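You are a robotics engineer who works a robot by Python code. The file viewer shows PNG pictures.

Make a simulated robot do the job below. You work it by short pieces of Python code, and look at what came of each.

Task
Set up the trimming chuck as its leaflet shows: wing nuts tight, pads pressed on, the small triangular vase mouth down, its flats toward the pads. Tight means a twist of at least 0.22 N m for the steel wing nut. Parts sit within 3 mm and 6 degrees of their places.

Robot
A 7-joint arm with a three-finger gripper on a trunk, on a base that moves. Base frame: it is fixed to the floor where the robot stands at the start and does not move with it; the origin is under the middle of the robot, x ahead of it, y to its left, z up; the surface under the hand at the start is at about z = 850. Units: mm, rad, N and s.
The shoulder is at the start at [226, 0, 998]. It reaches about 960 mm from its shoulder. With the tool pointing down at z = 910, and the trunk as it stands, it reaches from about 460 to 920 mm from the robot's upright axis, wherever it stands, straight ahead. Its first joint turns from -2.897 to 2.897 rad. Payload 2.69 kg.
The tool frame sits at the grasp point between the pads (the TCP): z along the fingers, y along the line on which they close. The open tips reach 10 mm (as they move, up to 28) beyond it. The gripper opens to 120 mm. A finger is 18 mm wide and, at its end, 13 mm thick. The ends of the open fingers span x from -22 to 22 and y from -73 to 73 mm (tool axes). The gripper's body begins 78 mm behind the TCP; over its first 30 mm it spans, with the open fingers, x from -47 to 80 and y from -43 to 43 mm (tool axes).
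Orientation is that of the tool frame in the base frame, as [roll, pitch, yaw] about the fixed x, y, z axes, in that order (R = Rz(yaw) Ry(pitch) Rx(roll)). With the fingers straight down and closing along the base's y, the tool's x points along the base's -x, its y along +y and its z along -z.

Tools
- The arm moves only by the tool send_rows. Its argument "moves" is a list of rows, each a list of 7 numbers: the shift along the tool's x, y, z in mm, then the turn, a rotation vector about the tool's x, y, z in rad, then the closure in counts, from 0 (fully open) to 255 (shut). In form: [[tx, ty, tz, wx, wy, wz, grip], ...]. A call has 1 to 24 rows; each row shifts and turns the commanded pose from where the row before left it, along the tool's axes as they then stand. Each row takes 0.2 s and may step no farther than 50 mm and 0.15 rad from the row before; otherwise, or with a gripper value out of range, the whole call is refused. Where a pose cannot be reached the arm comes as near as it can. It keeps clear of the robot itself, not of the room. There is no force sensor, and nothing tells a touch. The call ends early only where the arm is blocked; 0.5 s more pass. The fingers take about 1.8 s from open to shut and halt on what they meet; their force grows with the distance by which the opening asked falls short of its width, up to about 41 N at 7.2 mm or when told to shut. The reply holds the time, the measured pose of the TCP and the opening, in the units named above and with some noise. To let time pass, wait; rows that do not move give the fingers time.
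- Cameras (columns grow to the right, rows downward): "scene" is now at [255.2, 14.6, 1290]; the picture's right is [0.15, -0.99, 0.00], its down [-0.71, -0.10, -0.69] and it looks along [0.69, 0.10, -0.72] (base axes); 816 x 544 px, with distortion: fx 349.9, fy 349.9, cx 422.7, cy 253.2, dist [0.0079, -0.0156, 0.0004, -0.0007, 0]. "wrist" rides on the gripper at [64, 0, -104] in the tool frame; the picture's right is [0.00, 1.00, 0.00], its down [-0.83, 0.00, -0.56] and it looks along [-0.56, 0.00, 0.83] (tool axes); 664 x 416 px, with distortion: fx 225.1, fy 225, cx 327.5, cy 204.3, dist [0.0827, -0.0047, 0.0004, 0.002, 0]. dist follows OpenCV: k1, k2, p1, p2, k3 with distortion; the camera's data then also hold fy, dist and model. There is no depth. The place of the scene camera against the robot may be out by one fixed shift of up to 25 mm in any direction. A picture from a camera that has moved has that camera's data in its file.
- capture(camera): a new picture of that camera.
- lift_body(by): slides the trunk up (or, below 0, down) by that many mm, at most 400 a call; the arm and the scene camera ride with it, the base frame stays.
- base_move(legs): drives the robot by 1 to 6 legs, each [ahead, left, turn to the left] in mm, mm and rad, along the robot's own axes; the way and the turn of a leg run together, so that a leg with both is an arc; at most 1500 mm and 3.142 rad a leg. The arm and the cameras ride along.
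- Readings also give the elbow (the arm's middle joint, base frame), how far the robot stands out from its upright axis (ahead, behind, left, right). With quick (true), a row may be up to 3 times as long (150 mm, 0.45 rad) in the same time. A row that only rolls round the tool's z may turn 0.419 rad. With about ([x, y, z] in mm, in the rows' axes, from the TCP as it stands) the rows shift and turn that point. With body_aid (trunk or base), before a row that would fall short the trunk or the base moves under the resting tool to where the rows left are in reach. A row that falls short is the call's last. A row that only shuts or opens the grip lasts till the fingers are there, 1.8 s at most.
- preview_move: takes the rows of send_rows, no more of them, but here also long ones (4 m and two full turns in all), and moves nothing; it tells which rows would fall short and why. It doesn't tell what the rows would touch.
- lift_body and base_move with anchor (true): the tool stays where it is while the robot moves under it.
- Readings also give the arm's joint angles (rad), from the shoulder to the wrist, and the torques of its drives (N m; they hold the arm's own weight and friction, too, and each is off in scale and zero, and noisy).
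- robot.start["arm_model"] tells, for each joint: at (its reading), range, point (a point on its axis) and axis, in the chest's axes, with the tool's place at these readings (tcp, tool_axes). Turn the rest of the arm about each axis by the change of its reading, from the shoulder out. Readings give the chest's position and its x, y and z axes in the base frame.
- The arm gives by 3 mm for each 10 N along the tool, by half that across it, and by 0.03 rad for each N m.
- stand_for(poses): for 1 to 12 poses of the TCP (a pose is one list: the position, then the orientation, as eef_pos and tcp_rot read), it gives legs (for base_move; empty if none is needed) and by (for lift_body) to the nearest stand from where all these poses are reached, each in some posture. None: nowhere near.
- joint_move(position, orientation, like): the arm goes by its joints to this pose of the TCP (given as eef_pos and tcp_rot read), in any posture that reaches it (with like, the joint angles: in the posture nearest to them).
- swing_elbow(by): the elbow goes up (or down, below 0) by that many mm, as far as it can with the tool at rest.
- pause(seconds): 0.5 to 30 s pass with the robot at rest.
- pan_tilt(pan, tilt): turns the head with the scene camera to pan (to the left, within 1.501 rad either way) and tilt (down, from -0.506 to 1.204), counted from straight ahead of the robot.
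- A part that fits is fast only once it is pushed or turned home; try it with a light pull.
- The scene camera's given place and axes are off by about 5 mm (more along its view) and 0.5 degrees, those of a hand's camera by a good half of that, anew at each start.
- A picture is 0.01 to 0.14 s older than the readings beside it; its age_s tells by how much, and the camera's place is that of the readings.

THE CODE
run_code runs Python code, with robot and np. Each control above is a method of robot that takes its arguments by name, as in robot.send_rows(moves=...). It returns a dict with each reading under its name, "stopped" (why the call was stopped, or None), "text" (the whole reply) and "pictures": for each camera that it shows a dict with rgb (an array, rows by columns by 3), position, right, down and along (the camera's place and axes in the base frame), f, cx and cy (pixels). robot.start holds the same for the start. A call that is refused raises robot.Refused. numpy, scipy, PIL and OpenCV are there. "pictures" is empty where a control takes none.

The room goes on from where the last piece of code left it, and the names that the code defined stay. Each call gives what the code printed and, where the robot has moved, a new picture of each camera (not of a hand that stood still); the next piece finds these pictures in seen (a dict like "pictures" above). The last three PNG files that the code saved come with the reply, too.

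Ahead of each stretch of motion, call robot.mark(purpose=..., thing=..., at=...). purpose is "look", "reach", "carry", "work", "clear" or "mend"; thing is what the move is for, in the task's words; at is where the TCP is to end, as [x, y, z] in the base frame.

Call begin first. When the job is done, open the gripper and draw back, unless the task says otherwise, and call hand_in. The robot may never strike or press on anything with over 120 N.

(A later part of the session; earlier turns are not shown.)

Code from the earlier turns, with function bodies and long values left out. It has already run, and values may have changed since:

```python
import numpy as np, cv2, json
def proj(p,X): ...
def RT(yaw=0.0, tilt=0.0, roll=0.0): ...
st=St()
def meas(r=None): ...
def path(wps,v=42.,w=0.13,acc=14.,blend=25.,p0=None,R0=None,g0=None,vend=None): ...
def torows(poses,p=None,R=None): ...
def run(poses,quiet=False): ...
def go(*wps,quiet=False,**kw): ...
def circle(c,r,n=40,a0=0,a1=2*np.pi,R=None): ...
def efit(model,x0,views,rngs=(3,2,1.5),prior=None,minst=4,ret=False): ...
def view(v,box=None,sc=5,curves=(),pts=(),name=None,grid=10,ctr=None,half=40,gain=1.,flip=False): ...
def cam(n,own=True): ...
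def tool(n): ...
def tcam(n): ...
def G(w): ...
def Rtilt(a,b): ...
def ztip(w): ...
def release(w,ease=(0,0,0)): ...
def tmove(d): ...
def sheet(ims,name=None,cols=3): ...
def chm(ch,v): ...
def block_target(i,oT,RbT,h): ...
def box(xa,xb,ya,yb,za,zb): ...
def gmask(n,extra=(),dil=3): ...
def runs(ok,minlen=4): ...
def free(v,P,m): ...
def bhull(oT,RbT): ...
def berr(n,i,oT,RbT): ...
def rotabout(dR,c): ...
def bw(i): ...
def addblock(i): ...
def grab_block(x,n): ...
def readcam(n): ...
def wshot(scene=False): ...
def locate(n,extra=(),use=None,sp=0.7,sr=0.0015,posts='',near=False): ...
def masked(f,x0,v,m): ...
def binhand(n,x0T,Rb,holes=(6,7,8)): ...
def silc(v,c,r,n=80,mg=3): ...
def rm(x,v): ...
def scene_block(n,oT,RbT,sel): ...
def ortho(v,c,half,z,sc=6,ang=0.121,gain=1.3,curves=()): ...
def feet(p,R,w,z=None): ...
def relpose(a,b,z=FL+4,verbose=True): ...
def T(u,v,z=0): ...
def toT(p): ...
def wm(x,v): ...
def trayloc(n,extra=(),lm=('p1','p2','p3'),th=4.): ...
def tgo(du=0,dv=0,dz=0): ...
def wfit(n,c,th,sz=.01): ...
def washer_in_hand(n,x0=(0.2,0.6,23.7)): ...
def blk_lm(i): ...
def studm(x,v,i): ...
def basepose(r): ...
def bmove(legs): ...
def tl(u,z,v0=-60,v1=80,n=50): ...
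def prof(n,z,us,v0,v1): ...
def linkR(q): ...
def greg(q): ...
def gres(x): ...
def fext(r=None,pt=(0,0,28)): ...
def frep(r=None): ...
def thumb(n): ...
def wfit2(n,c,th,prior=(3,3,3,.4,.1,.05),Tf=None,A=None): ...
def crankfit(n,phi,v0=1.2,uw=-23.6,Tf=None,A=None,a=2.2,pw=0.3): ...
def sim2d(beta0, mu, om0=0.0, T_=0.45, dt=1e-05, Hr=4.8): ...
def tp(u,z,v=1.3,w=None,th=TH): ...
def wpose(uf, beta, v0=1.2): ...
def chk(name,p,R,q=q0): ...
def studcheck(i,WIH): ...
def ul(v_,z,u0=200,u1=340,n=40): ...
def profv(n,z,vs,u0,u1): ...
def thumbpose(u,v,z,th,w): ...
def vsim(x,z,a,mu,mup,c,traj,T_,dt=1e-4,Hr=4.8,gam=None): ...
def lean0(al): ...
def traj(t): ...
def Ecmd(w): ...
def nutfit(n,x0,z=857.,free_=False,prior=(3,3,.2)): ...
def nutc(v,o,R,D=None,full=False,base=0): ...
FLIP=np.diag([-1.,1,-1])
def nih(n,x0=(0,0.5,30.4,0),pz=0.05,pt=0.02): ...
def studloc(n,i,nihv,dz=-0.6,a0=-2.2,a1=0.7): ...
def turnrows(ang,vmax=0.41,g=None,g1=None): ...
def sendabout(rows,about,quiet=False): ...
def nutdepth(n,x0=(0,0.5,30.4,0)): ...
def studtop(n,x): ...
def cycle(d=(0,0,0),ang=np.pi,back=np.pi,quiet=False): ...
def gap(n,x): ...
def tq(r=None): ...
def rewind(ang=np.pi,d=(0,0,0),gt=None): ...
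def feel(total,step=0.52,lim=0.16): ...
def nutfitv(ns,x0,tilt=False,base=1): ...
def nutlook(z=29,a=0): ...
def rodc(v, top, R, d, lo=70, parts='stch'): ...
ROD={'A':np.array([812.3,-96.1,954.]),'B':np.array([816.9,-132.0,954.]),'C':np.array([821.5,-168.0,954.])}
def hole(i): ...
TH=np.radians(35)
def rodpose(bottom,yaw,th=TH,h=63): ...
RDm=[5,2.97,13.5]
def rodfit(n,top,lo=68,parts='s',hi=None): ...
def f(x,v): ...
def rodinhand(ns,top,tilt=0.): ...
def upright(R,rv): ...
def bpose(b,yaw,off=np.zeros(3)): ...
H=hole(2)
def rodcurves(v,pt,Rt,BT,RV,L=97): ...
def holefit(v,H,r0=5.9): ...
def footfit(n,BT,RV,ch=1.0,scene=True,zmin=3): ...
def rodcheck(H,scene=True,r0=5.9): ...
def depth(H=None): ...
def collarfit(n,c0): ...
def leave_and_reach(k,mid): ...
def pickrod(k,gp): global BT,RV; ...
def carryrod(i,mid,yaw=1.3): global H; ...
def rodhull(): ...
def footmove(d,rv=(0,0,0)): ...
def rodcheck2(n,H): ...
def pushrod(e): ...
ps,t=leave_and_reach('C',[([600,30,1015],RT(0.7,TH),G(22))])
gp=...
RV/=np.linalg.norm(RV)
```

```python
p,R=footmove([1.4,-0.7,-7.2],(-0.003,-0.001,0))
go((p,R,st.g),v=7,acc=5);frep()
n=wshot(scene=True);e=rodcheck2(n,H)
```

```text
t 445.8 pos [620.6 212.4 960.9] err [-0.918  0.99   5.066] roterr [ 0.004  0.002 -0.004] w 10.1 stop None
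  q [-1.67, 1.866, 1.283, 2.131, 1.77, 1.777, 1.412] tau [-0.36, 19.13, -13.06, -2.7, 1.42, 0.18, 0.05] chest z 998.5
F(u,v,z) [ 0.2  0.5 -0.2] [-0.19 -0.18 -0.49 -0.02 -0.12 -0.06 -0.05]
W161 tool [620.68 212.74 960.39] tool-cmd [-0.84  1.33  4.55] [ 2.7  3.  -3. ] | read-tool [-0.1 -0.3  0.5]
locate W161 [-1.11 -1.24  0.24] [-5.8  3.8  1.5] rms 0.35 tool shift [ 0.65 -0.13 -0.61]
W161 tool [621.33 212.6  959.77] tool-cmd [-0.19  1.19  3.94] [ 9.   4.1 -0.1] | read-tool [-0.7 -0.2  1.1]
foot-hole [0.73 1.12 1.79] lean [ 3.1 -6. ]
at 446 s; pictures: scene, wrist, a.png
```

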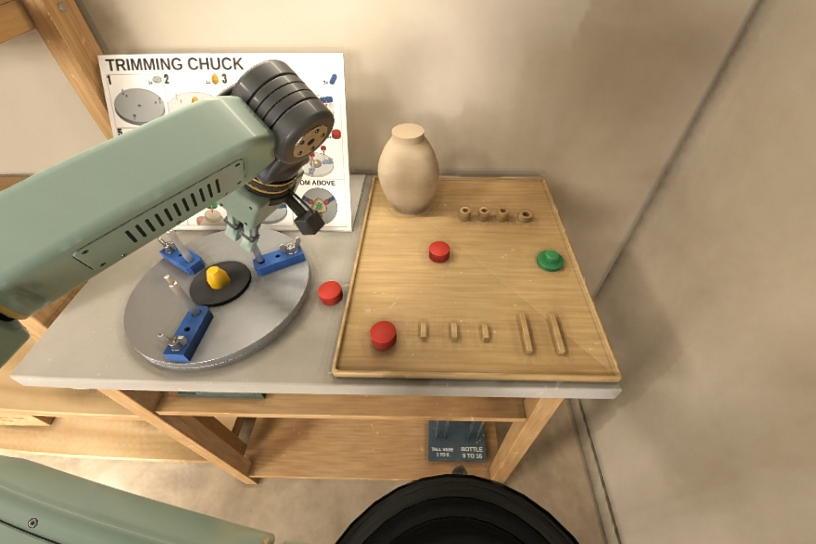

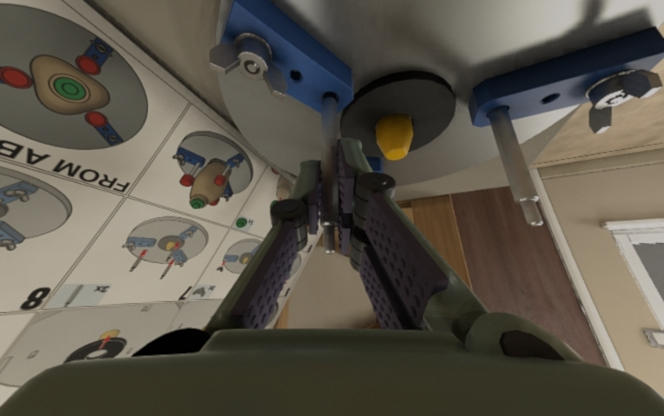

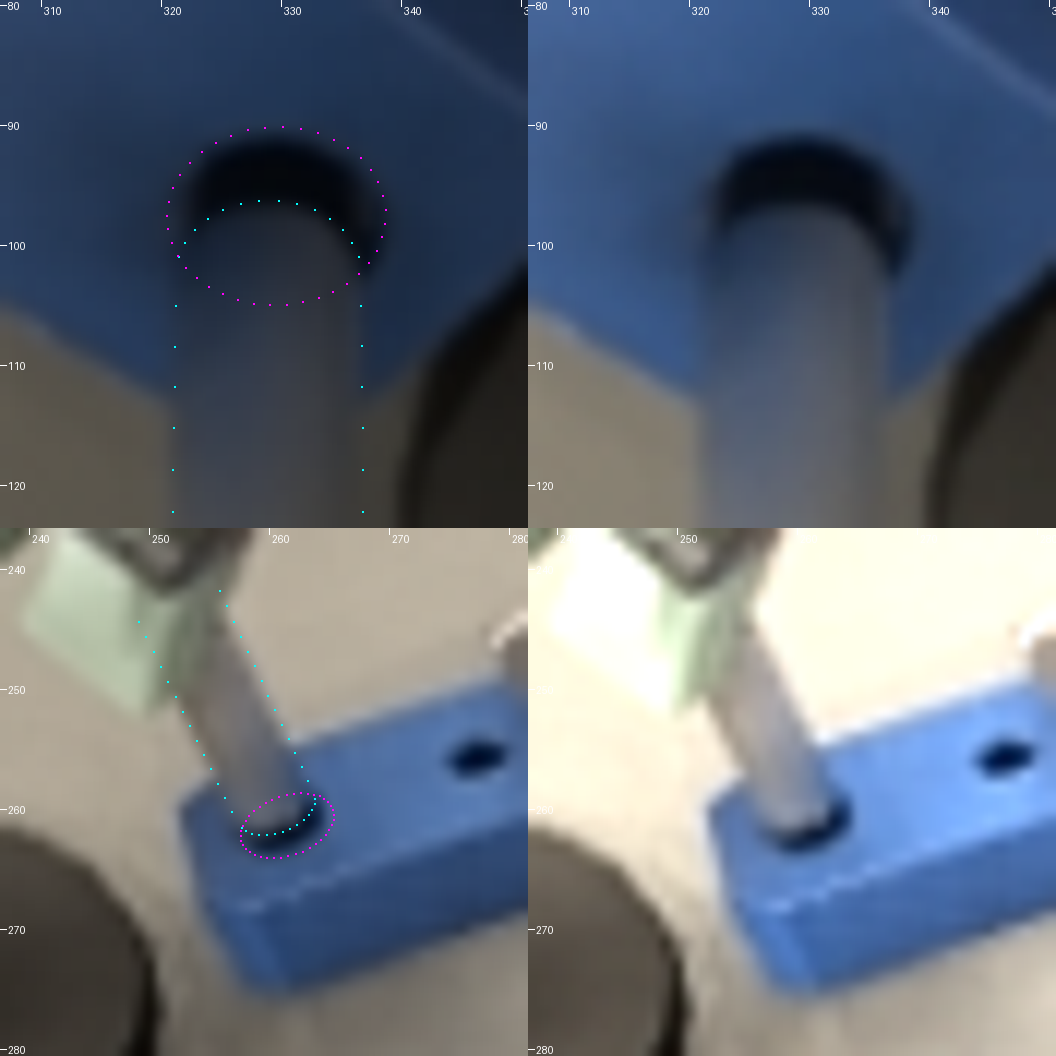

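```python
pushrod(e*0.9)
n=wshot(scene=True);e=rodcheck2(n,H)
```

```text
foot z 884.39 cmd z 949.33 F [-0.1  2.2 -0.2] w 10.1
foot z 872.89 cmd z 938.33 F [-1.   2.5  2.2] w 10.1
foot z 871.88 cmd z 935.83 F [-1.7  0.7  5.5] w 10.1
foot z 871.89 cmd z 933.33 F [-1.3  0.1 11. ] w 10.1
t 448.7 pos [620.9 211.5 941.8] err [0.035 1.098 8.466] roterr [ 0.005  0.002 -0.004] w 10.1 stop None
  q [-1.672, 1.847, 1.323, 2.162, 1.805, 1.758, 1.384] tau [0.04, 15.96, -8.94, -1.81, -0.05, -0.42, -0.01] chest z 998.7
W162 tool [620.51 211.25 941.66] tool-cmd [-0.36  0.85  8.33] [ 4.8  1.4 -3.6] | read-tool [0.4 0.3 0.1]
locate W162 [-0.52 -1.62  0.25] [-5.1  4.4  0.9] rms 0.33 tool shift [-0.03 -0.11 -1.05]
W162 tool [620.48 211.14 940.61] tool-cmd [-0.38  0.73  7.27] [10.3  2.4  0.2] | read-tool [0.4 0.4 1.2]
foot-hole [ -0.    -0.25 -17.37] lean [ 1.4 -7.3]
at 449 s; pictures: scene, wrist, a.png
```

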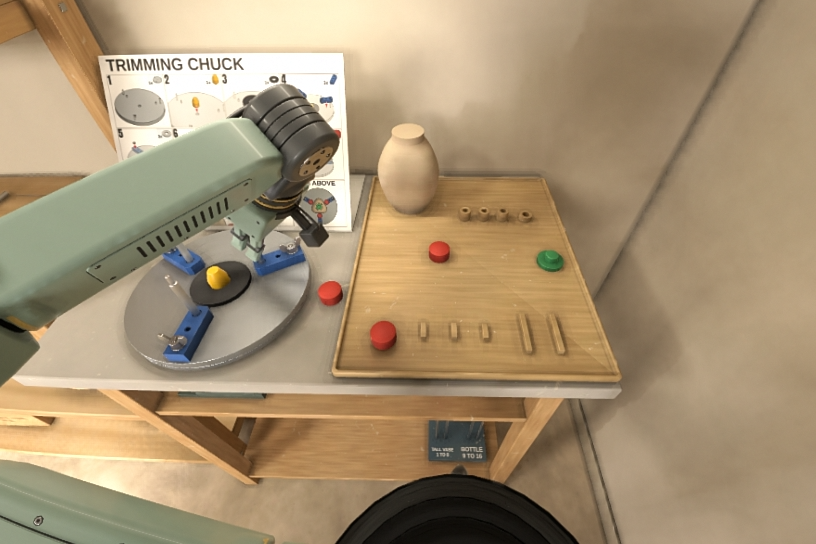

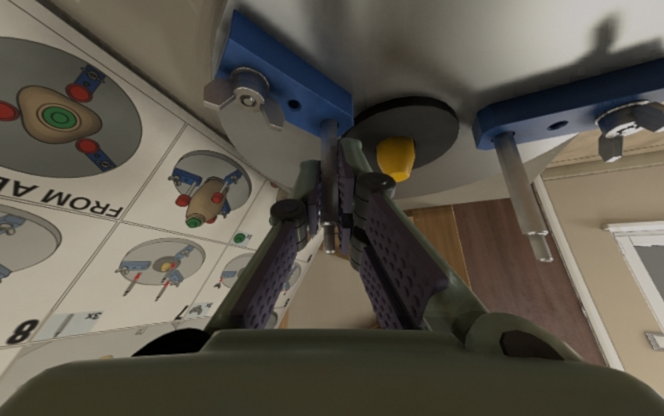

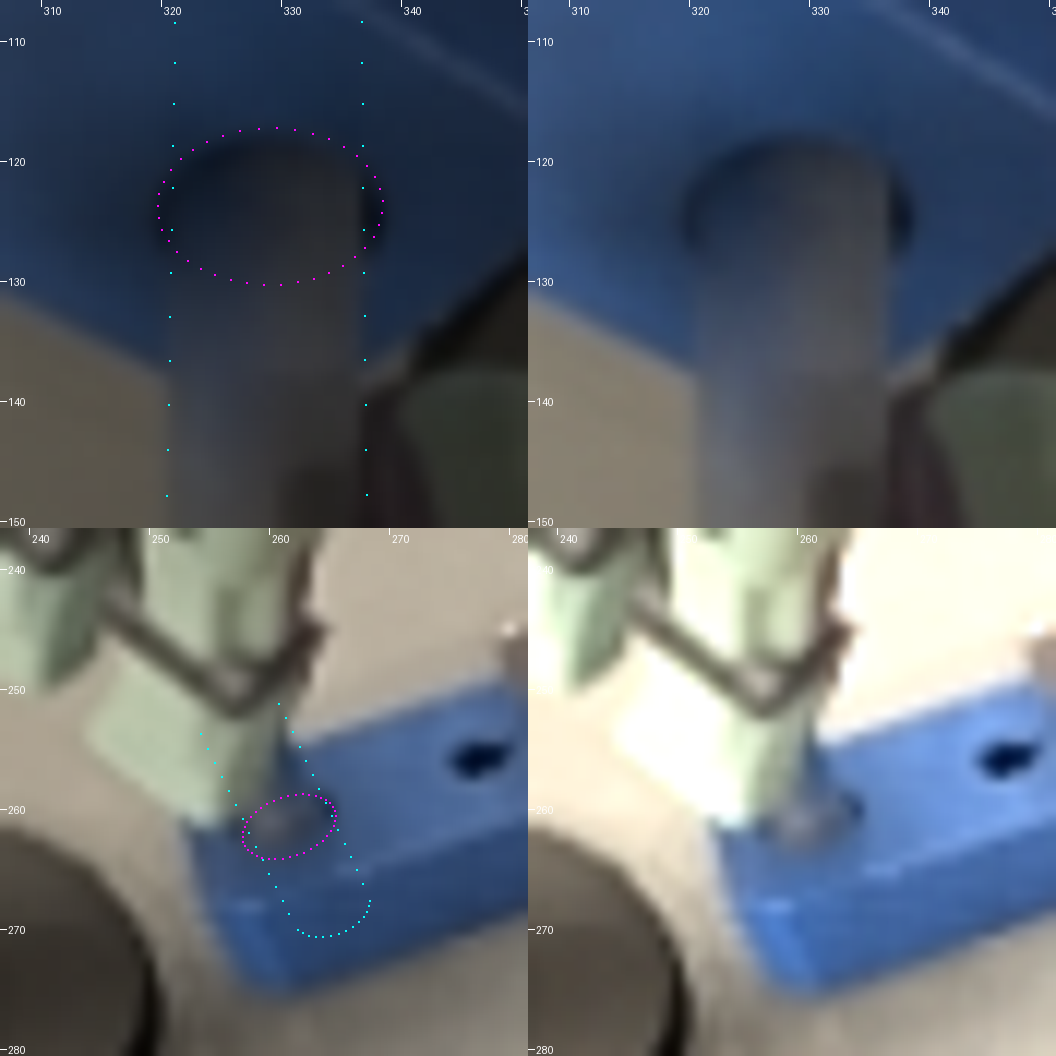

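```python
print(ztip(35),ztip(50))
PADS={'p1':np.array([531.4,1.0,875.]),'p2':np.array([704.8,-58.5,875.]),'p3':np.array([597.6,101.7,867.3])}
ZB=ztip(35)+0.9+2.6   # pad bottom in tool
robot.mark(purpose='clear',thing='rod',at=[float(v) for v in st.p-st.R[:,2]*60])
ps,p=release(24,(0,0,3.5));run(ps,quiet=True)
Rp=RT(1.6);pg=PADS['p3']+[0,0,ZB-18];hov=pg+[0,0,38]-np.array([-0.3,1.0,4.0])
robot.mark(purpose='reach',thing='red pad',at=[float(v) for v in pg])
wps=[(st.p-st.R[:,2]*66,st.R,G(26)),([600,118,992],RT(1.5,0.22),G(44)),(hov+[0,0,22],Rp,G(52)),(hov,Rp,G(52))]
ps=path(wps,blend=25);print(len(ps));t=robot.preview_move(moves=torows(ps)[:24])['text'];print(t)
def padc(v,c,R=np.eye(3),r=17.8,h=18.,ch=0.0,a=1.2):
    # c: centre of the top face
    C=R.T@(v['position']-c);psi=np.arctan2(C[1],C[0])
    return [circle(c,r-ch,40,psi+1.7,psi+2*np.pi-1.7,R),circle(c-R[:,2]*h,r-ch,20,psi-a,psi+a,R)]
if t.startswith('every'):
    run(ps);n=wshot(scene=True);v=cam(n)
    view(v,ctr=PADS['p3'],half=50,sc=9,curves=padc(v,PADS['p3']),name='a.png')
```

```text
28.19946120439396 27.745091015654847
10
every row is in reach
t 452.1 pos [596.7 100.8 918.4] err [-1.2    0.1    3.401] roterr [0.002 0.001 0.002] w 51.3 stop None
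  q [-1.648, 1.827, 1.283, 2.072, 1.208, 1.691, 1.058] tau [-0.52, 18.66, -12.72, -2.43, -0.03, 0.1, 0.13] chest z 998.9
W163 tool [596.92 101.29 918.6 ] tool-cmd [-0.98  0.59  3.6 ] [1.6 0.5 0.5] | read-tool [-0.2 -0.5 -0.2]
at 452 s; pictures: scene, wrist, a.png
```

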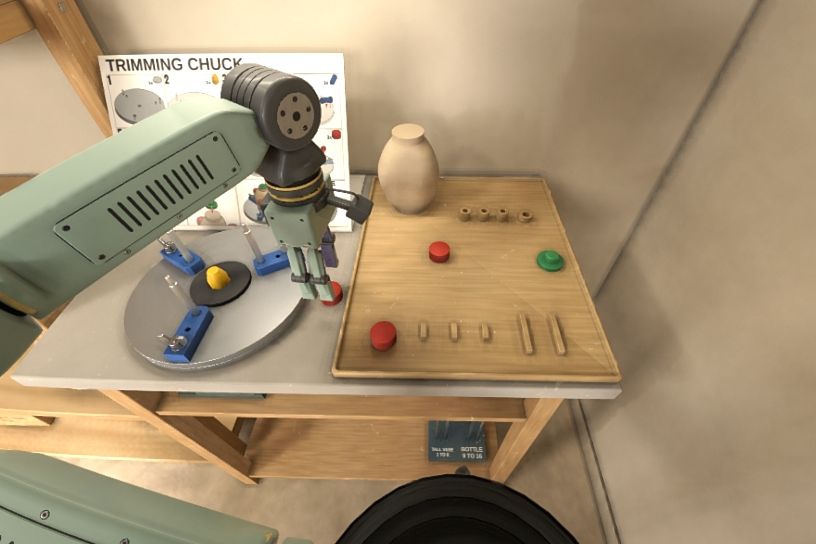

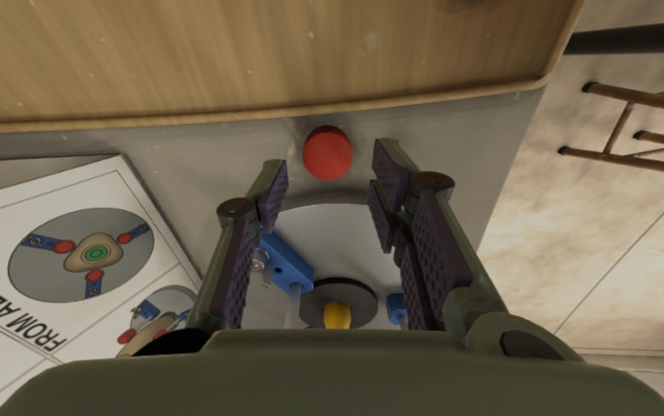

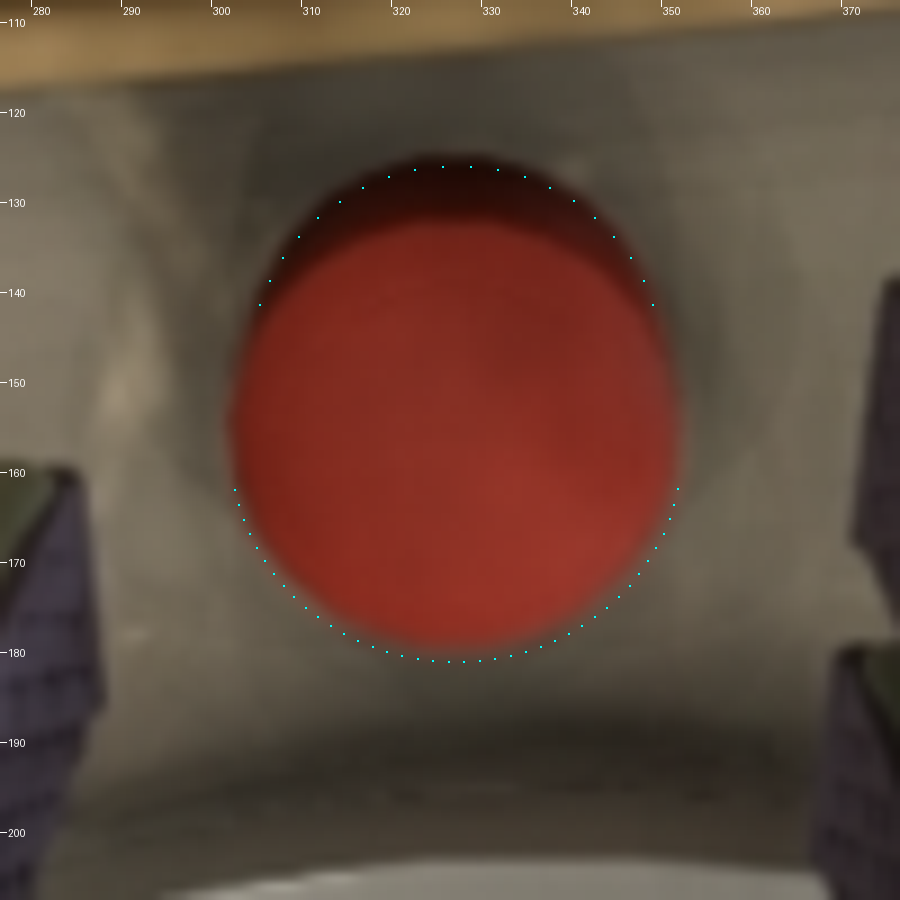

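```python
def padm(v,c,R,r,h):
    C=R.T@(v['position']-c);psi=np.arctan2(C[1],C[0])
    return [circle(c,r,30,psi+2.0,psi+2*np.pi-2.0,R),circle(c,r,18,psi-0.9,psi+0.9,R),circle(c-R[:,2]*h,r,18,psi-0.9,psi+0.9,R)]
def padfit(n,P,r=17.7,h=18.,pr=0.3,ph=0.5):
    v=cam(n);zb=P[2]-18
    f=lambda x,v:[(c,None) for c in padm(v,np.array([x[0],x[1],zb+x[3]]),np.eye(3),x[2],x[3])]
    x,rms=efit(f,[P[0],P[1],r,h],[v],(4,3,2,1.5),prior=[4,4,pr,ph],minst=2);pt,Rt=tool(n);b=np.array([x[0],x[1],zb]);t=Rt.T@(b-pt)
    print('pad',x.round(2),round(rms,2),'bottom in tool',t.round(2))
    return b,t,view(v,ctr=b+[0,0,12],half=45,sc=7,curves=[c for c,_ in f(x,v)])
b,t,im1=padfit(n,PADS['p3'],pr=2,ph=3)
d=t-[0,0.25,ZB]
go((tmove(d)+[-0.3,0,0.6],st.R,G(46)),v=20,acc=9);frep()
n=wshot();b,t,im2=padfit(n,b+[0,0,18],pr=2,ph=3)
sheet([im1,im2],'a.png',2)
```

```text
pad [597.83 100.71  17.7   17.57] 0.1 bottom in tool [ 0.72 -0.92 69.3 ]
t 453.3 pos [597.  101.6 882.4] err [-1.792  1.587  4.403] roterr [0.002 0.001 0.002] w 46.2 stop None
  q [-1.648, 1.782, 1.356, 2.11, 1.279, 1.644, 1.045] tau [-0.28, 18.4, -12.06, -2.49, 0.03, -0.04, 0.12] chest z 998.9
F(u,v,z) [-0.7 -0.4  1.4] [-0.11 -0.51  0.44 -0.83  0.11 -0.08  0.04]
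W164 tool [597.68 102.05 882.79] tool-cmd [-1.12  2.03  4.79] [2.2 0.7 0.9] | read-tool [-0.7 -0.4 -0.4]
pad [597.45 101.69  17.81  17.78] 0.12 bottom in tool [ 0.42  0.21 33.49]
at 453 s; pictures: scene, wrist, a.png
```

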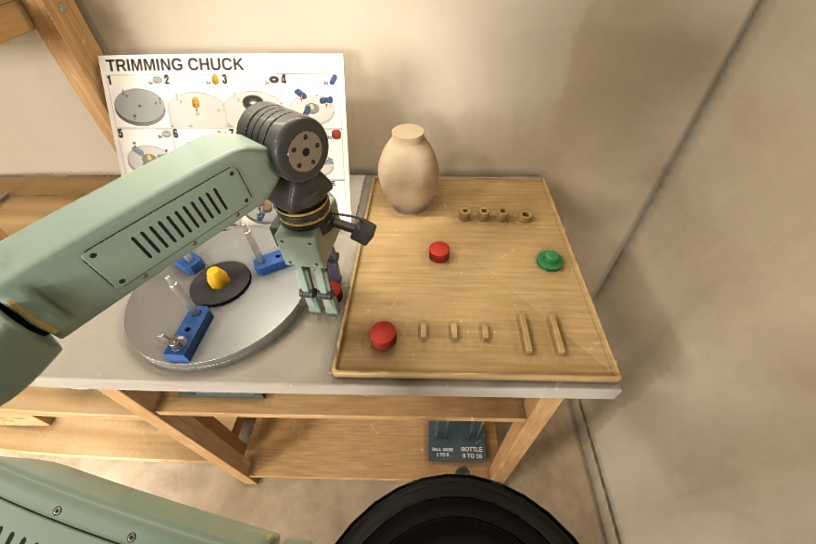

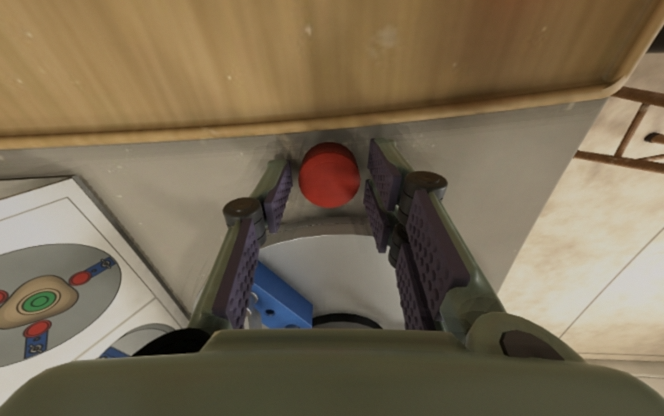

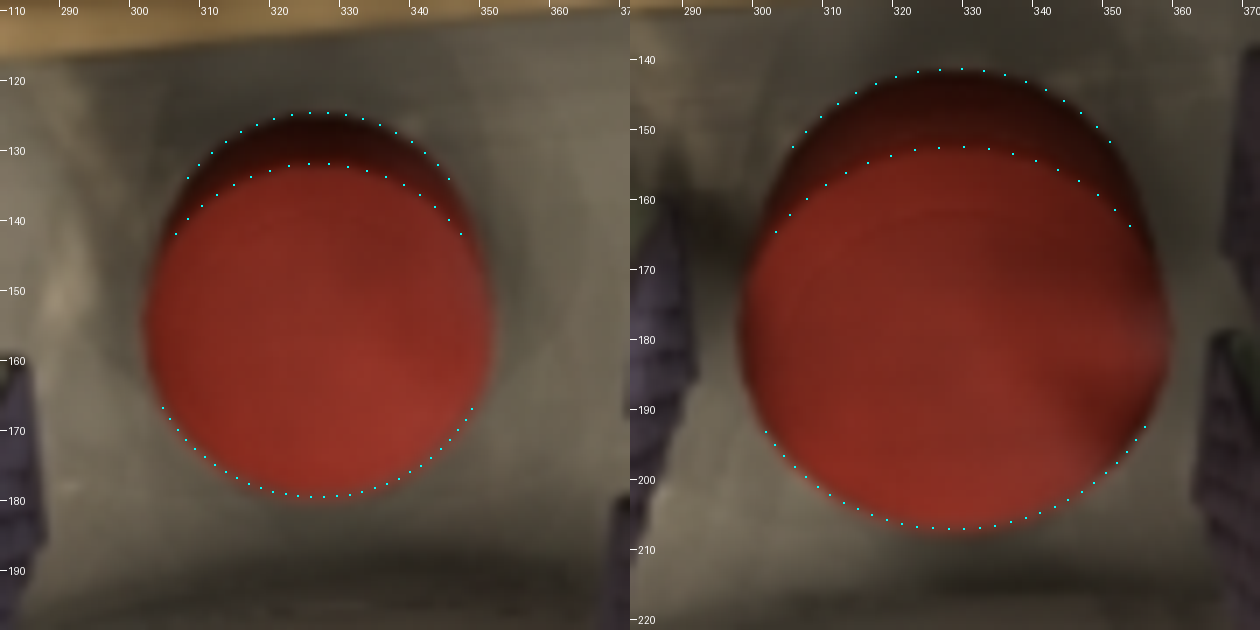

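```python
run([(st.p+[0,-0.2,-1.3],st.R.copy(),G(43)),(st.p+[0,-0.2,-1.3],st.R.copy(),G(26))]);frep()
n=wshot();b,t,im2=padfit(n,b+[0,0,18],r=17.8,pr=0.05,ph=0.1)
def tipfit(i,ns,z0=968.4):
    Hh=hole(i);piv=np.r_[Hh[:2],880.]
    def g(x):
        R=Rtilt(x[0],x[1]);return piv+np.r_[x[3],x[4],0]+R@[0,0,x[2]-880],R
    def f(x,v):
        top,R=g(x);return [(c,None) for c in rodc(v,top,R,RDm,lo=74,parts='stc')]
    vs=[cam(k) for k in ns]
    x,rms=efit(f,[0,0,z0,0,0],vs,(3,2,1.5),prior=[.02,.02,2,.15,.15],minst=2);top,R=g(x)
    print('rod',i,ns,'tip-hole',(top-Hh)[:2].round(2),'z',top[2].round(2),'rms',round(rms,2))
    ims=[]
    for v in vs:
        cs=[c for c,_ in f(x,v)];uv=proj(v,np.vstack(cs));x0,y0=np.maximum(uv.min(0)-12,0);x1,y1=uv.max(0)+12;sc=min(440/(x1-x0),590/(y1-y0))
        ims.append(view(v,(int(x0),int(y0),int(x1),int(y1)),sc,cs,grid=20))
    return top,ims
ims=[im2]
for i,ns in [(2,['W154']),(2,['S164']),(0,['W160']),(0,['W162']),(0,['S164']),(1,['S164'])]:
    top,im=tipfit(i,ns);ims+=im
sheet(ims,'a.png',4)
```

```text
t 454.2 pos [596.8 100.7 881.1] err [-1.992  0.887  4.403] roterr [0.002 0.001 0.002] w 35.2 stop None
  q [-1.648, 1.78, 1.358, 2.11, 1.281, 1.642, 1.045] tau [-0.08, 19.3, -12.77, -2.12, -0.02, 0.01, 0.08] chest z 998.9
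F(u,v,z) [-0.3 -0.2 -1.1] [ 0.09  0.37 -0.26 -0.49  0.06 -0.03 -0.  ]
W165 tool [597.45 101.59 881.89] tool-cmd [-1.35  1.78  5.19] [2.1 0.7 1.4] | read-tool [-0.6 -0.9 -0.8]
pad [597.17 101.27  17.8   17.98] 0.13 bottom in tool [ 0.38  0.27 32.59]
rod 2 ['W154'] tip-hole [-0.09 -0.33] z 966.87 rms 0.36
Traceback (most recent call last):
  File "code226", line 19, in <module>
    top,im=tipfit(i,ns);ims+=im
           ~~~~~~^^^^^^
  File "code226", line 9, in tipfit
    vs=[cam(k) for k in ns]
        ~~~^^^
  File "code11", line 43, in cam
    v=SH[n];fimg(v)
      ~~^^^
KeyError: 'S164'
at 454 s; pictures: scene, wrist
```

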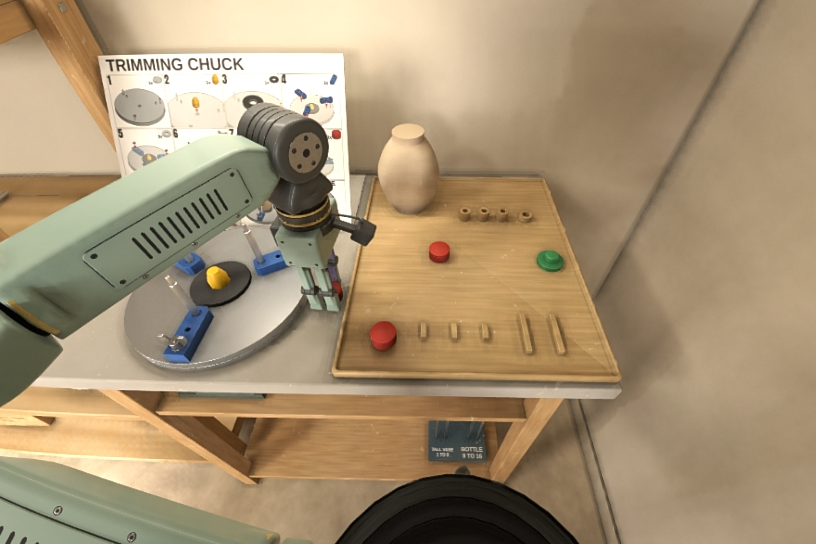

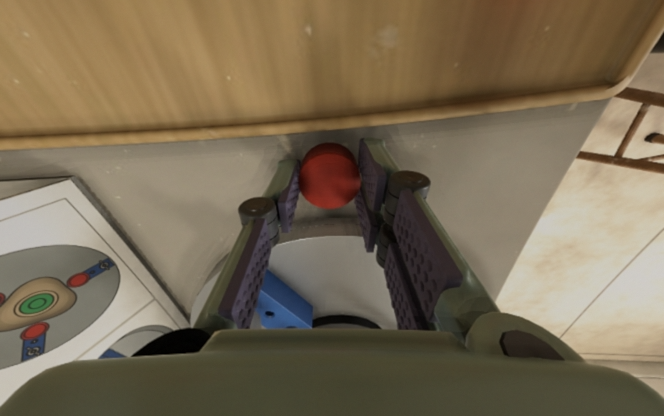

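```python
PIH=t.copy()
ims=[im2]
for i,ns in [(2,['W154']),(2,['S163']),(0,['W160']),(0,['W162']),(0,['S163']),(1,['S163'])]:
    top,im=tipfit(i,ns);ims+=im
sheet(ims,'a.png',4)
```

```text
rod 2 ['W154'] tip-hole [-0.09 -0.33] z 966.87 rms 0.36
rod 2 ['S163'] tip-hole [0.49 0.2 ] z 969.1 rms 0.44
rod 0 ['W160'] tip-hole [-0.41 -0.84] z 968.56 rms 0.3
rod 0 ['W162'] tip-hole [-0.1  -1.63] z 968.95 rms 0.31
rod 0 ['S163'] tip-hole [ 0.05 -0.1 ] z 967.92 rms 0.33
rod 1 ['S163'] tip-hole [-0.38  0.01] z 964.96 rms 0.24
at 454 s; pictures: a.png
```

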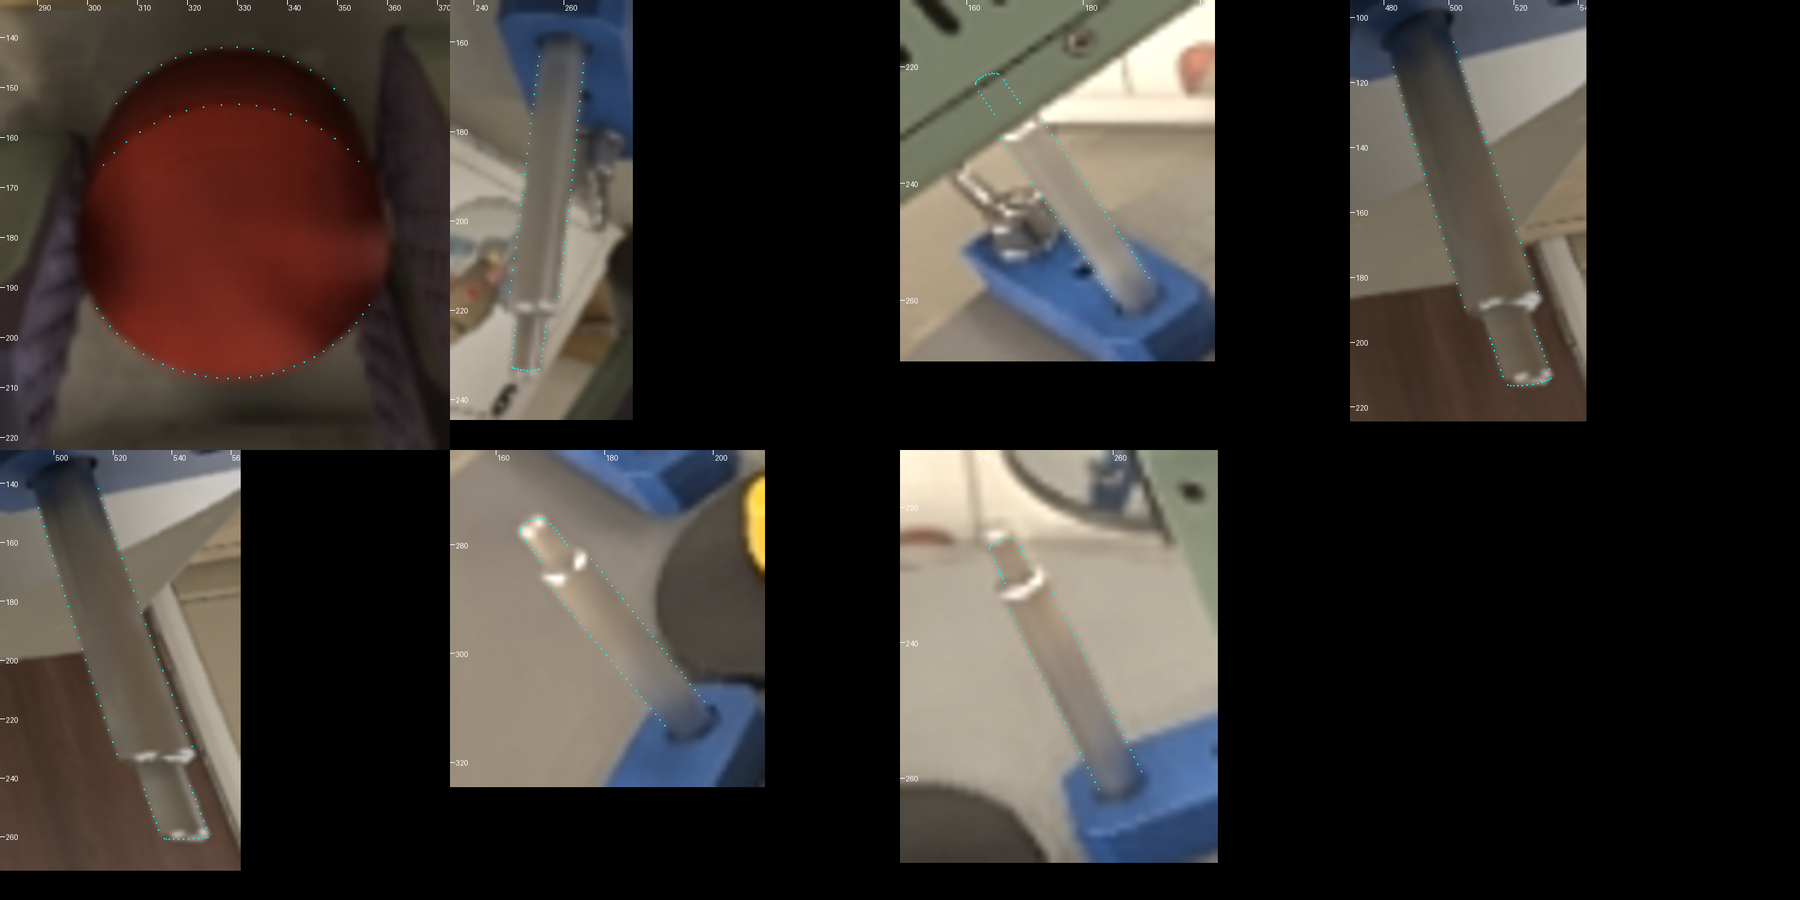

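```python
def tip(i): return hole(i)+[0,0,80.3]
def padpose(b,yaw,off=np.zeros(3)):
    R=RT(yaw);return np.array(b,float)-R@PIH-off,R
Tp=tip(2);pf,Rf=padpose(Tp+[0,0,58],1.6,np.array([0,0.5,4.5]))
robot.mark(purpose='carry',thing='red pad',at=[float(v) for v in padpose(Tp-[0,0,13],1.6)[0]])
wps=[(st.p+[0,0,50],st.R,st.g),(*padpose([597,130,1000],1.6),st.g),(*padpose([603,250,1032],1.6),st.g),(pf+[0,-6,4],Rf,st.g),(pf,Rf,st.g,10)]
ps=path(wps,blend=45);print(len(ps));t=robot.preview_move(moves=torows(ps)[:24])['text'];print(t)
def pih(n,x0=None,pz=0.05):
    t=tcam(n);x0=PIH if x0 is None else x0
    def f(x,v):
        R=Rtilt(x[3],x[4])@FLIP;return [(c,None) for c in padm(v,np.array(x[:3])+R[:,2]*17.95,R,17.8,17.95)]
    x,rms=efit(f,[*x0,0,0],[t],(3,2,1.5),prior=[2,2,pz,.003,.003],minst=2);print('pad in hand',x.round(3),round(rms,2))
    return x,view(t,(285,125,375,220),6,[c for c,_ in f(x,t)],gain=1.3)
def padhull(): return np.vstack([circle([0,0,z],19.5,16) for z in (PIH[2]-19,PIH[2]+1)])
if t.startswith('every'):
    run(ps);frep();n=wshot(scene=True);x,im=pih(n)
    cs=locate(n,[padhull()],use=['cone','ring','b0','b1','b2'],sp=1.0,sr=0.003)
    top,ims=tipfit(2,[n]);pt,Rt=tool(n);print('pad-tip',(pt+Rt@x[:3]-top).round(2),'pad-nominal',(pt+Rt@x[:3]-Tp).round(2))
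    sheet([im]+ims+[view(cam(n),(130,0,530,260),2.2,curves=cs,grid=50)],'a.png',3)
```

```text
12
every row is in reach
t 457.1 pos [ 607.3  332.7 1058.7] err [-0.725  0.192  4.214] roterr [ 0.001  0.001 -0.   ] w 35.2 stop None
  q [-1.545, 1.946, 1.257, 1.182, 1.319, 1.988, 1.792] tau [-0.61, 28.28, -11.52, -1.44, 0.08, 0.0, 0.06] chest z 998.5
F(u,v,z) [ 0.  -0.9 -1.5] [-0.44  1.    0.21 -0.74  0.12 -0.06 -0.02]
W166 tool [ 607.78  333.69 1058.98] tool-cmd [-0.24  1.18  4.5 ] [ 1.6  0.8 -1.1] | read-tool [-0.5 -1.  -0.3]
pad in hand [ 0.376  0.16  32.595  0.018  0.005] 0.3
locate W166 [-1.    1.5   1.43] [ 4.   2.8 -1. ] rms 0.38 tool shift [ 0.61  1.66 -0.59]
W166 tool [ 608.4   335.35 1058.39] tool-cmd [0.37 2.84 3.91] [-2.4  2.4  1.3] | read-tool [-1.1 -2.6  0.3]
rod 2 ['W166'] tip-hole [-0.42  0.85] z 966.67 rms 0.46
pad-tip [ 0.83  1.42 59.13] pad-nominal [ 0.4   2.27 57.4 ]
at 457 s; pictures: scene, wrist, a.png
```

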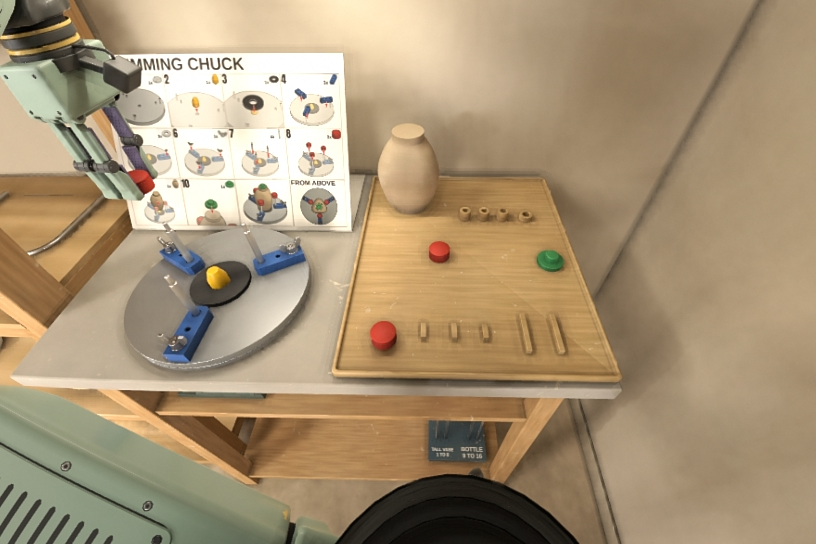

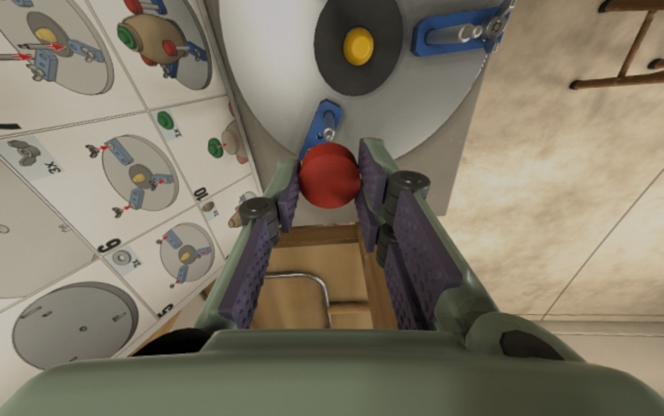

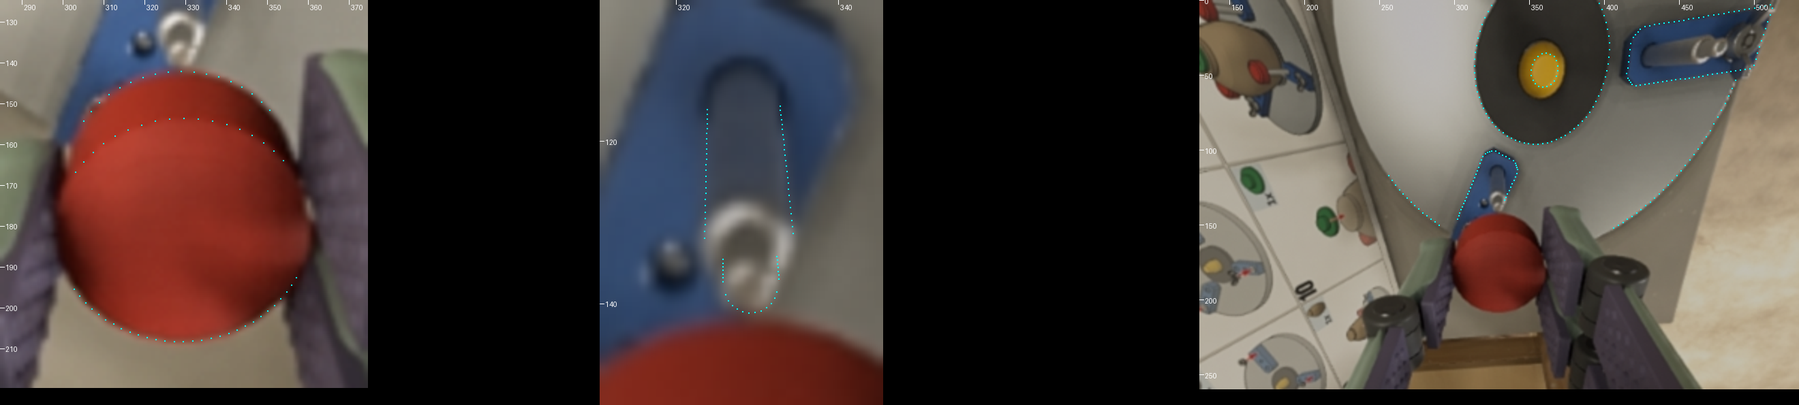

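```python
def tipfit(i,ns,z0=968.4,pz=0.1):
    Hh=hole(i);piv=np.r_[Hh[:2],880.]
    def g(x):
        R=Rtilt(x[0],x[1]);return piv+np.r_[x[3],x[4],0]+R@[0,0,x[2]-880],R
    def f(x,v):
        top,R=g(x);return [(c,None) for c in rodc(v,top,R,RDm,lo=74,parts='stc')]
    vs=[cam(k) for k in ns]
    x,rms=efit(f,[0,0,z0,0,0],vs,(2.5,2,1.5),prior=[.015,.015,pz,.15,.15],minst=2);top,R=g(x)
    print('rod',i,ns,'tip-hole',(top-Hh)[:2].round(2),'z',top[2].round(2),'rms',round(rms,2))
    ims=[]
    for v in vs:
        cs=[c for c,_ in f(x,v)];uv=proj(v,np.vstack(cs));x0,y0=np.maximum(uv.min(0)-12,0);x1,y1=uv.max(0)+12;sc=min(440/(x1-x0),590/(y1-y0))
        ims.append(view(v,(int(x0),int(y0),int(x1),int(y1)),sc,cs,grid=20))
    return top,ims
t1,_=tipfit(2,['W166']);t2,_=tipfit(2,['S166']);t3,_=tipfit(2,['W166','S166','W154','W155']);tipfit(0,['W166']);tipfit(0,['W166','S166']);tipfit(1,['S166'])
TIP=t3.copy();PIH[:2]=[0.38,0.22]
pt,Rt=tool(n);e=pt+Rt@PIH-TIP;print(e)
go((st.p+[-e[0]*0.9,-e[1]*0.6,-e[2]+5],st.R,st.g),v=16,acc=8);frep()
def padcheck(n,TIP,use=('cone','ring','b0','b1','b2'),pz=0.05):
    x,im=pih(n,pz=pz);p0,R0=tool(n);e0=p0+R0@PIH-TIP
    cs=locate(n,[padhull()],use=list(use),sp=1.0,sr=0.003);pt,Rt=tool(n);b=pt+Rt@PIH;e=b-TIP;print('pad-tip: readings',e0.round(2),'located',e.round(2))
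    vs=cam('S'+n[1:]);Rp=Rt@FLIP
    cv=lambda v:padm(v,b+Rp[:,2]*17.95,Rp,17.8,17.95)+[(c,1) for c in rodc(v,TIP,np.eye(3),RDm,lo=76)]
    sheet([view(cam(n),(290,95,370,175),8,cv(cam(n)),gain=1.3),view(vs,ctr=TIP,half=26,sc=12,curves=cv(vs)),view(vs,ctr=TIP,half=26,sc=12)],'a.png',3);return e
n=wshot(scene=True);e=padcheck(n,TIP)
```

```text
rod 2 ['W166'] tip-hole [-0.38  0.27] z 968.39 rms 0.46
rod 2 ['S166'] tip-hole [-3.41 -4.97] z 968.18 rms 0.29
rod 2 ['W166', 'S166', 'W154', 'W155'] tip-hole [-0.06 -0.05] z 967.2 rms 0.54
rod 0 ['W166'] tip-hole [-0.06  0.11] z 968.41 rms 0.22
rod 0 ['W166', 'S166'] tip-hole [0.02 0.11] z 968.42 rms 0.31
rod 1 ['S166'] tip-hole [-3.91 -3.26] z 968.24 rms 0.22
[ 0.403  2.313 58.608]
t 458.6 pos [ 606.4  332.8 1004.3] err [-1.262  1.679  3.423] roterr [ 0.003  0.001 -0.   ] w 35.2 stop None
  q [-1.607, 1.906, 1.335, 1.314, 1.295, 1.873, 1.752] tau [-0.11, 26.66, -11.93, -1.64, 0.09, -0.01, 0.03] chest z 998.2
F(u,v,z) [-0.3 -0.6  0.7] [ 0.06 -0.03  0.73 -0.47  0.14 -0.07 -0.05]
W167 tool [ 606.19  332.91 1004.06] tool-cmd [-1.47  1.79  3.18] [ 2.3 -0.1 -0.6] | read-tool [ 0.2 -0.1  0.2]
pad in hand [ 0.351  0.229 32.599  0.015  0.006] 0.26
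locate W167 [-1.27  1.13  0.12] [-0.5  1.5  0.3] rms 0.43 tool shift [1.05 1.08 0.57]
W167 tool [ 607.25  333.99 1004.63] tool-cmd [-0.42  2.87  3.75] [ 2.7  1.4 -0. ] | read-tool [-0.8 -1.2 -0.3]
pad-tip: readings [-1.72  0.03  4.27] located [-0.72  1.12  4.84]
at 459 s; pictures: scene, wrist, a.png
```

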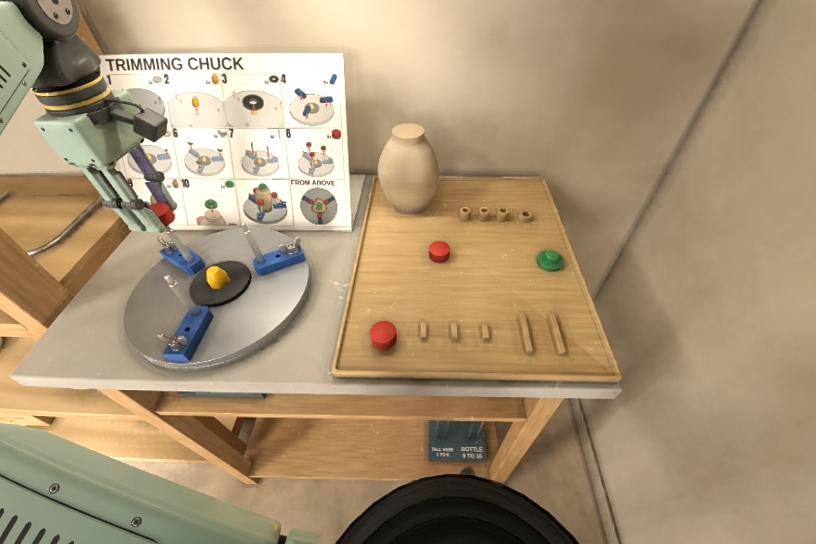

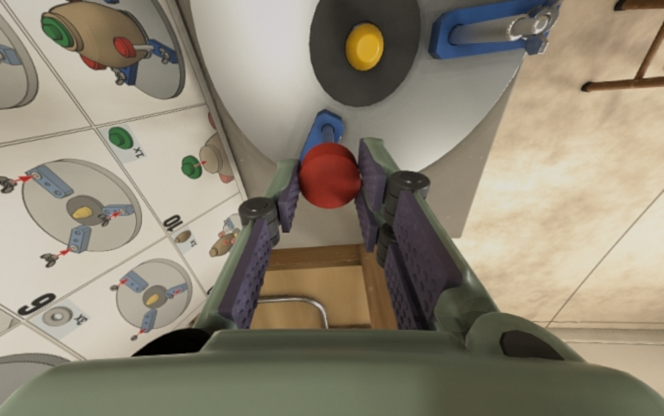

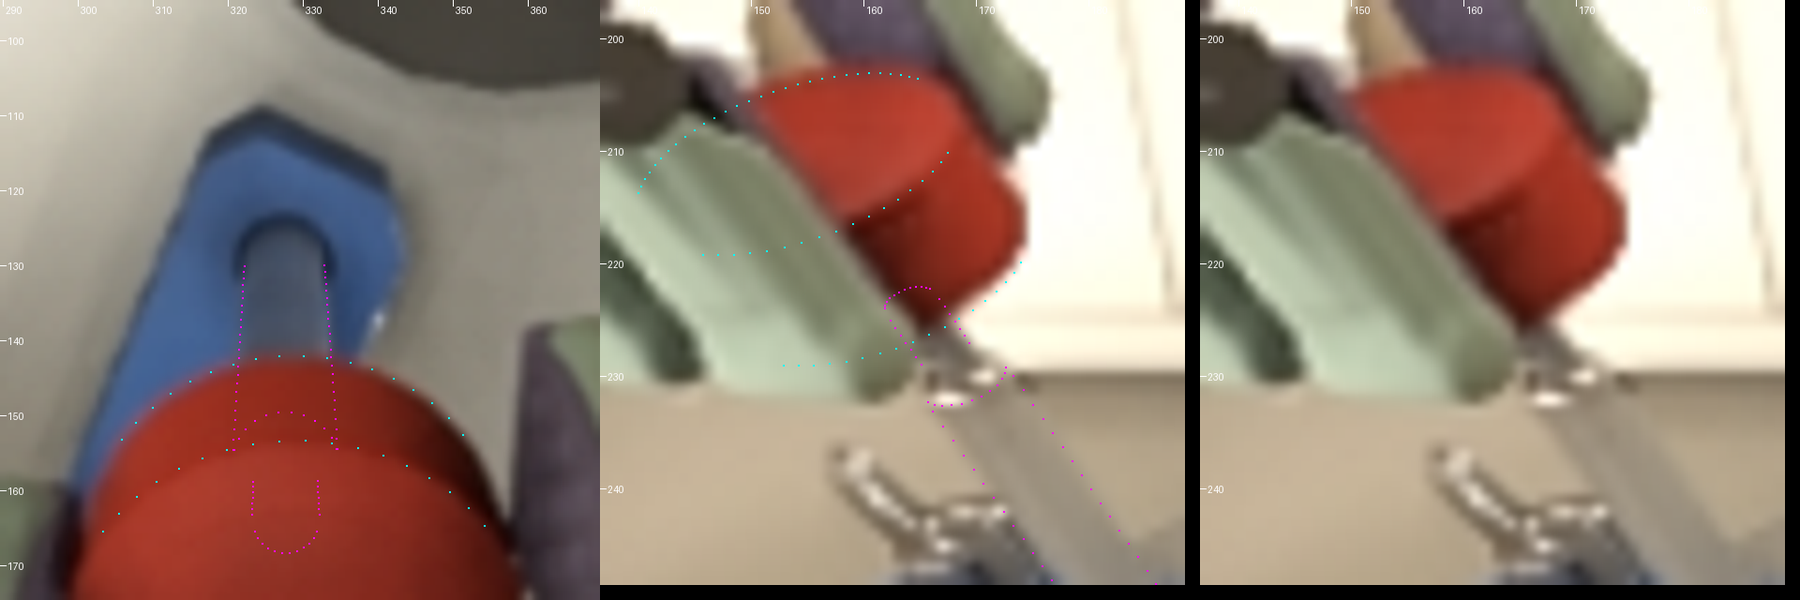

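```python
def pdepth():
    p,R=meas(st.last);b=p+R@PIH;F,e=fext();print('pad bottom',b.round(2),'below tip',round(968.4-b[2],2),'cmd z',round(st.p[2],2),'F',F.round(1),'w',st.last['gripper_width']);return 968.4-b[2],F
p=st.p+[0.7,-1.1,-1]
go((p,st.R,st.g),(p+[0,0,-6],st.R,st.g),v=3,acc=3,blend=0.5,quiet=True);z,F=pdepth()
n=wshot(scene=True);TIP[2]=968.4;e=padcheck(n,TIP,pz=1)
```

```text
pad bottom [608.07 331.31 966.41] below tip 1.99 cmd z 993.88 F [-0.1 -0.5  0.5] w 35.2
W168 tool [607.87 331.55 999.26] tool-cmd [-0.5   1.53  5.38] [ 2.2  0.3 -0. ] | read-tool [ 0.4  0.1 -0.3]
pad in hand [ 0.204  0.312 32.872  0.005  0.002] 0.2
locate W168 [-1.53  0.23  0.62] [-0.1  1.6  1.4] rms 0.47 tool shift [ 1.32  0.6  -0.38]
W168 tool [609.18 332.15 998.88] tool-cmd [0.82 2.13 5.01] [ 2.3  2.4 -0.3] | read-tool [-0.9 -0.5  0.1]
pad-tip: readings [-0.06 -1.33 -1.73] located [ 1.19 -0.73 -2.1 ]
at 460 s; pictures: scene, wrist, a.png
```

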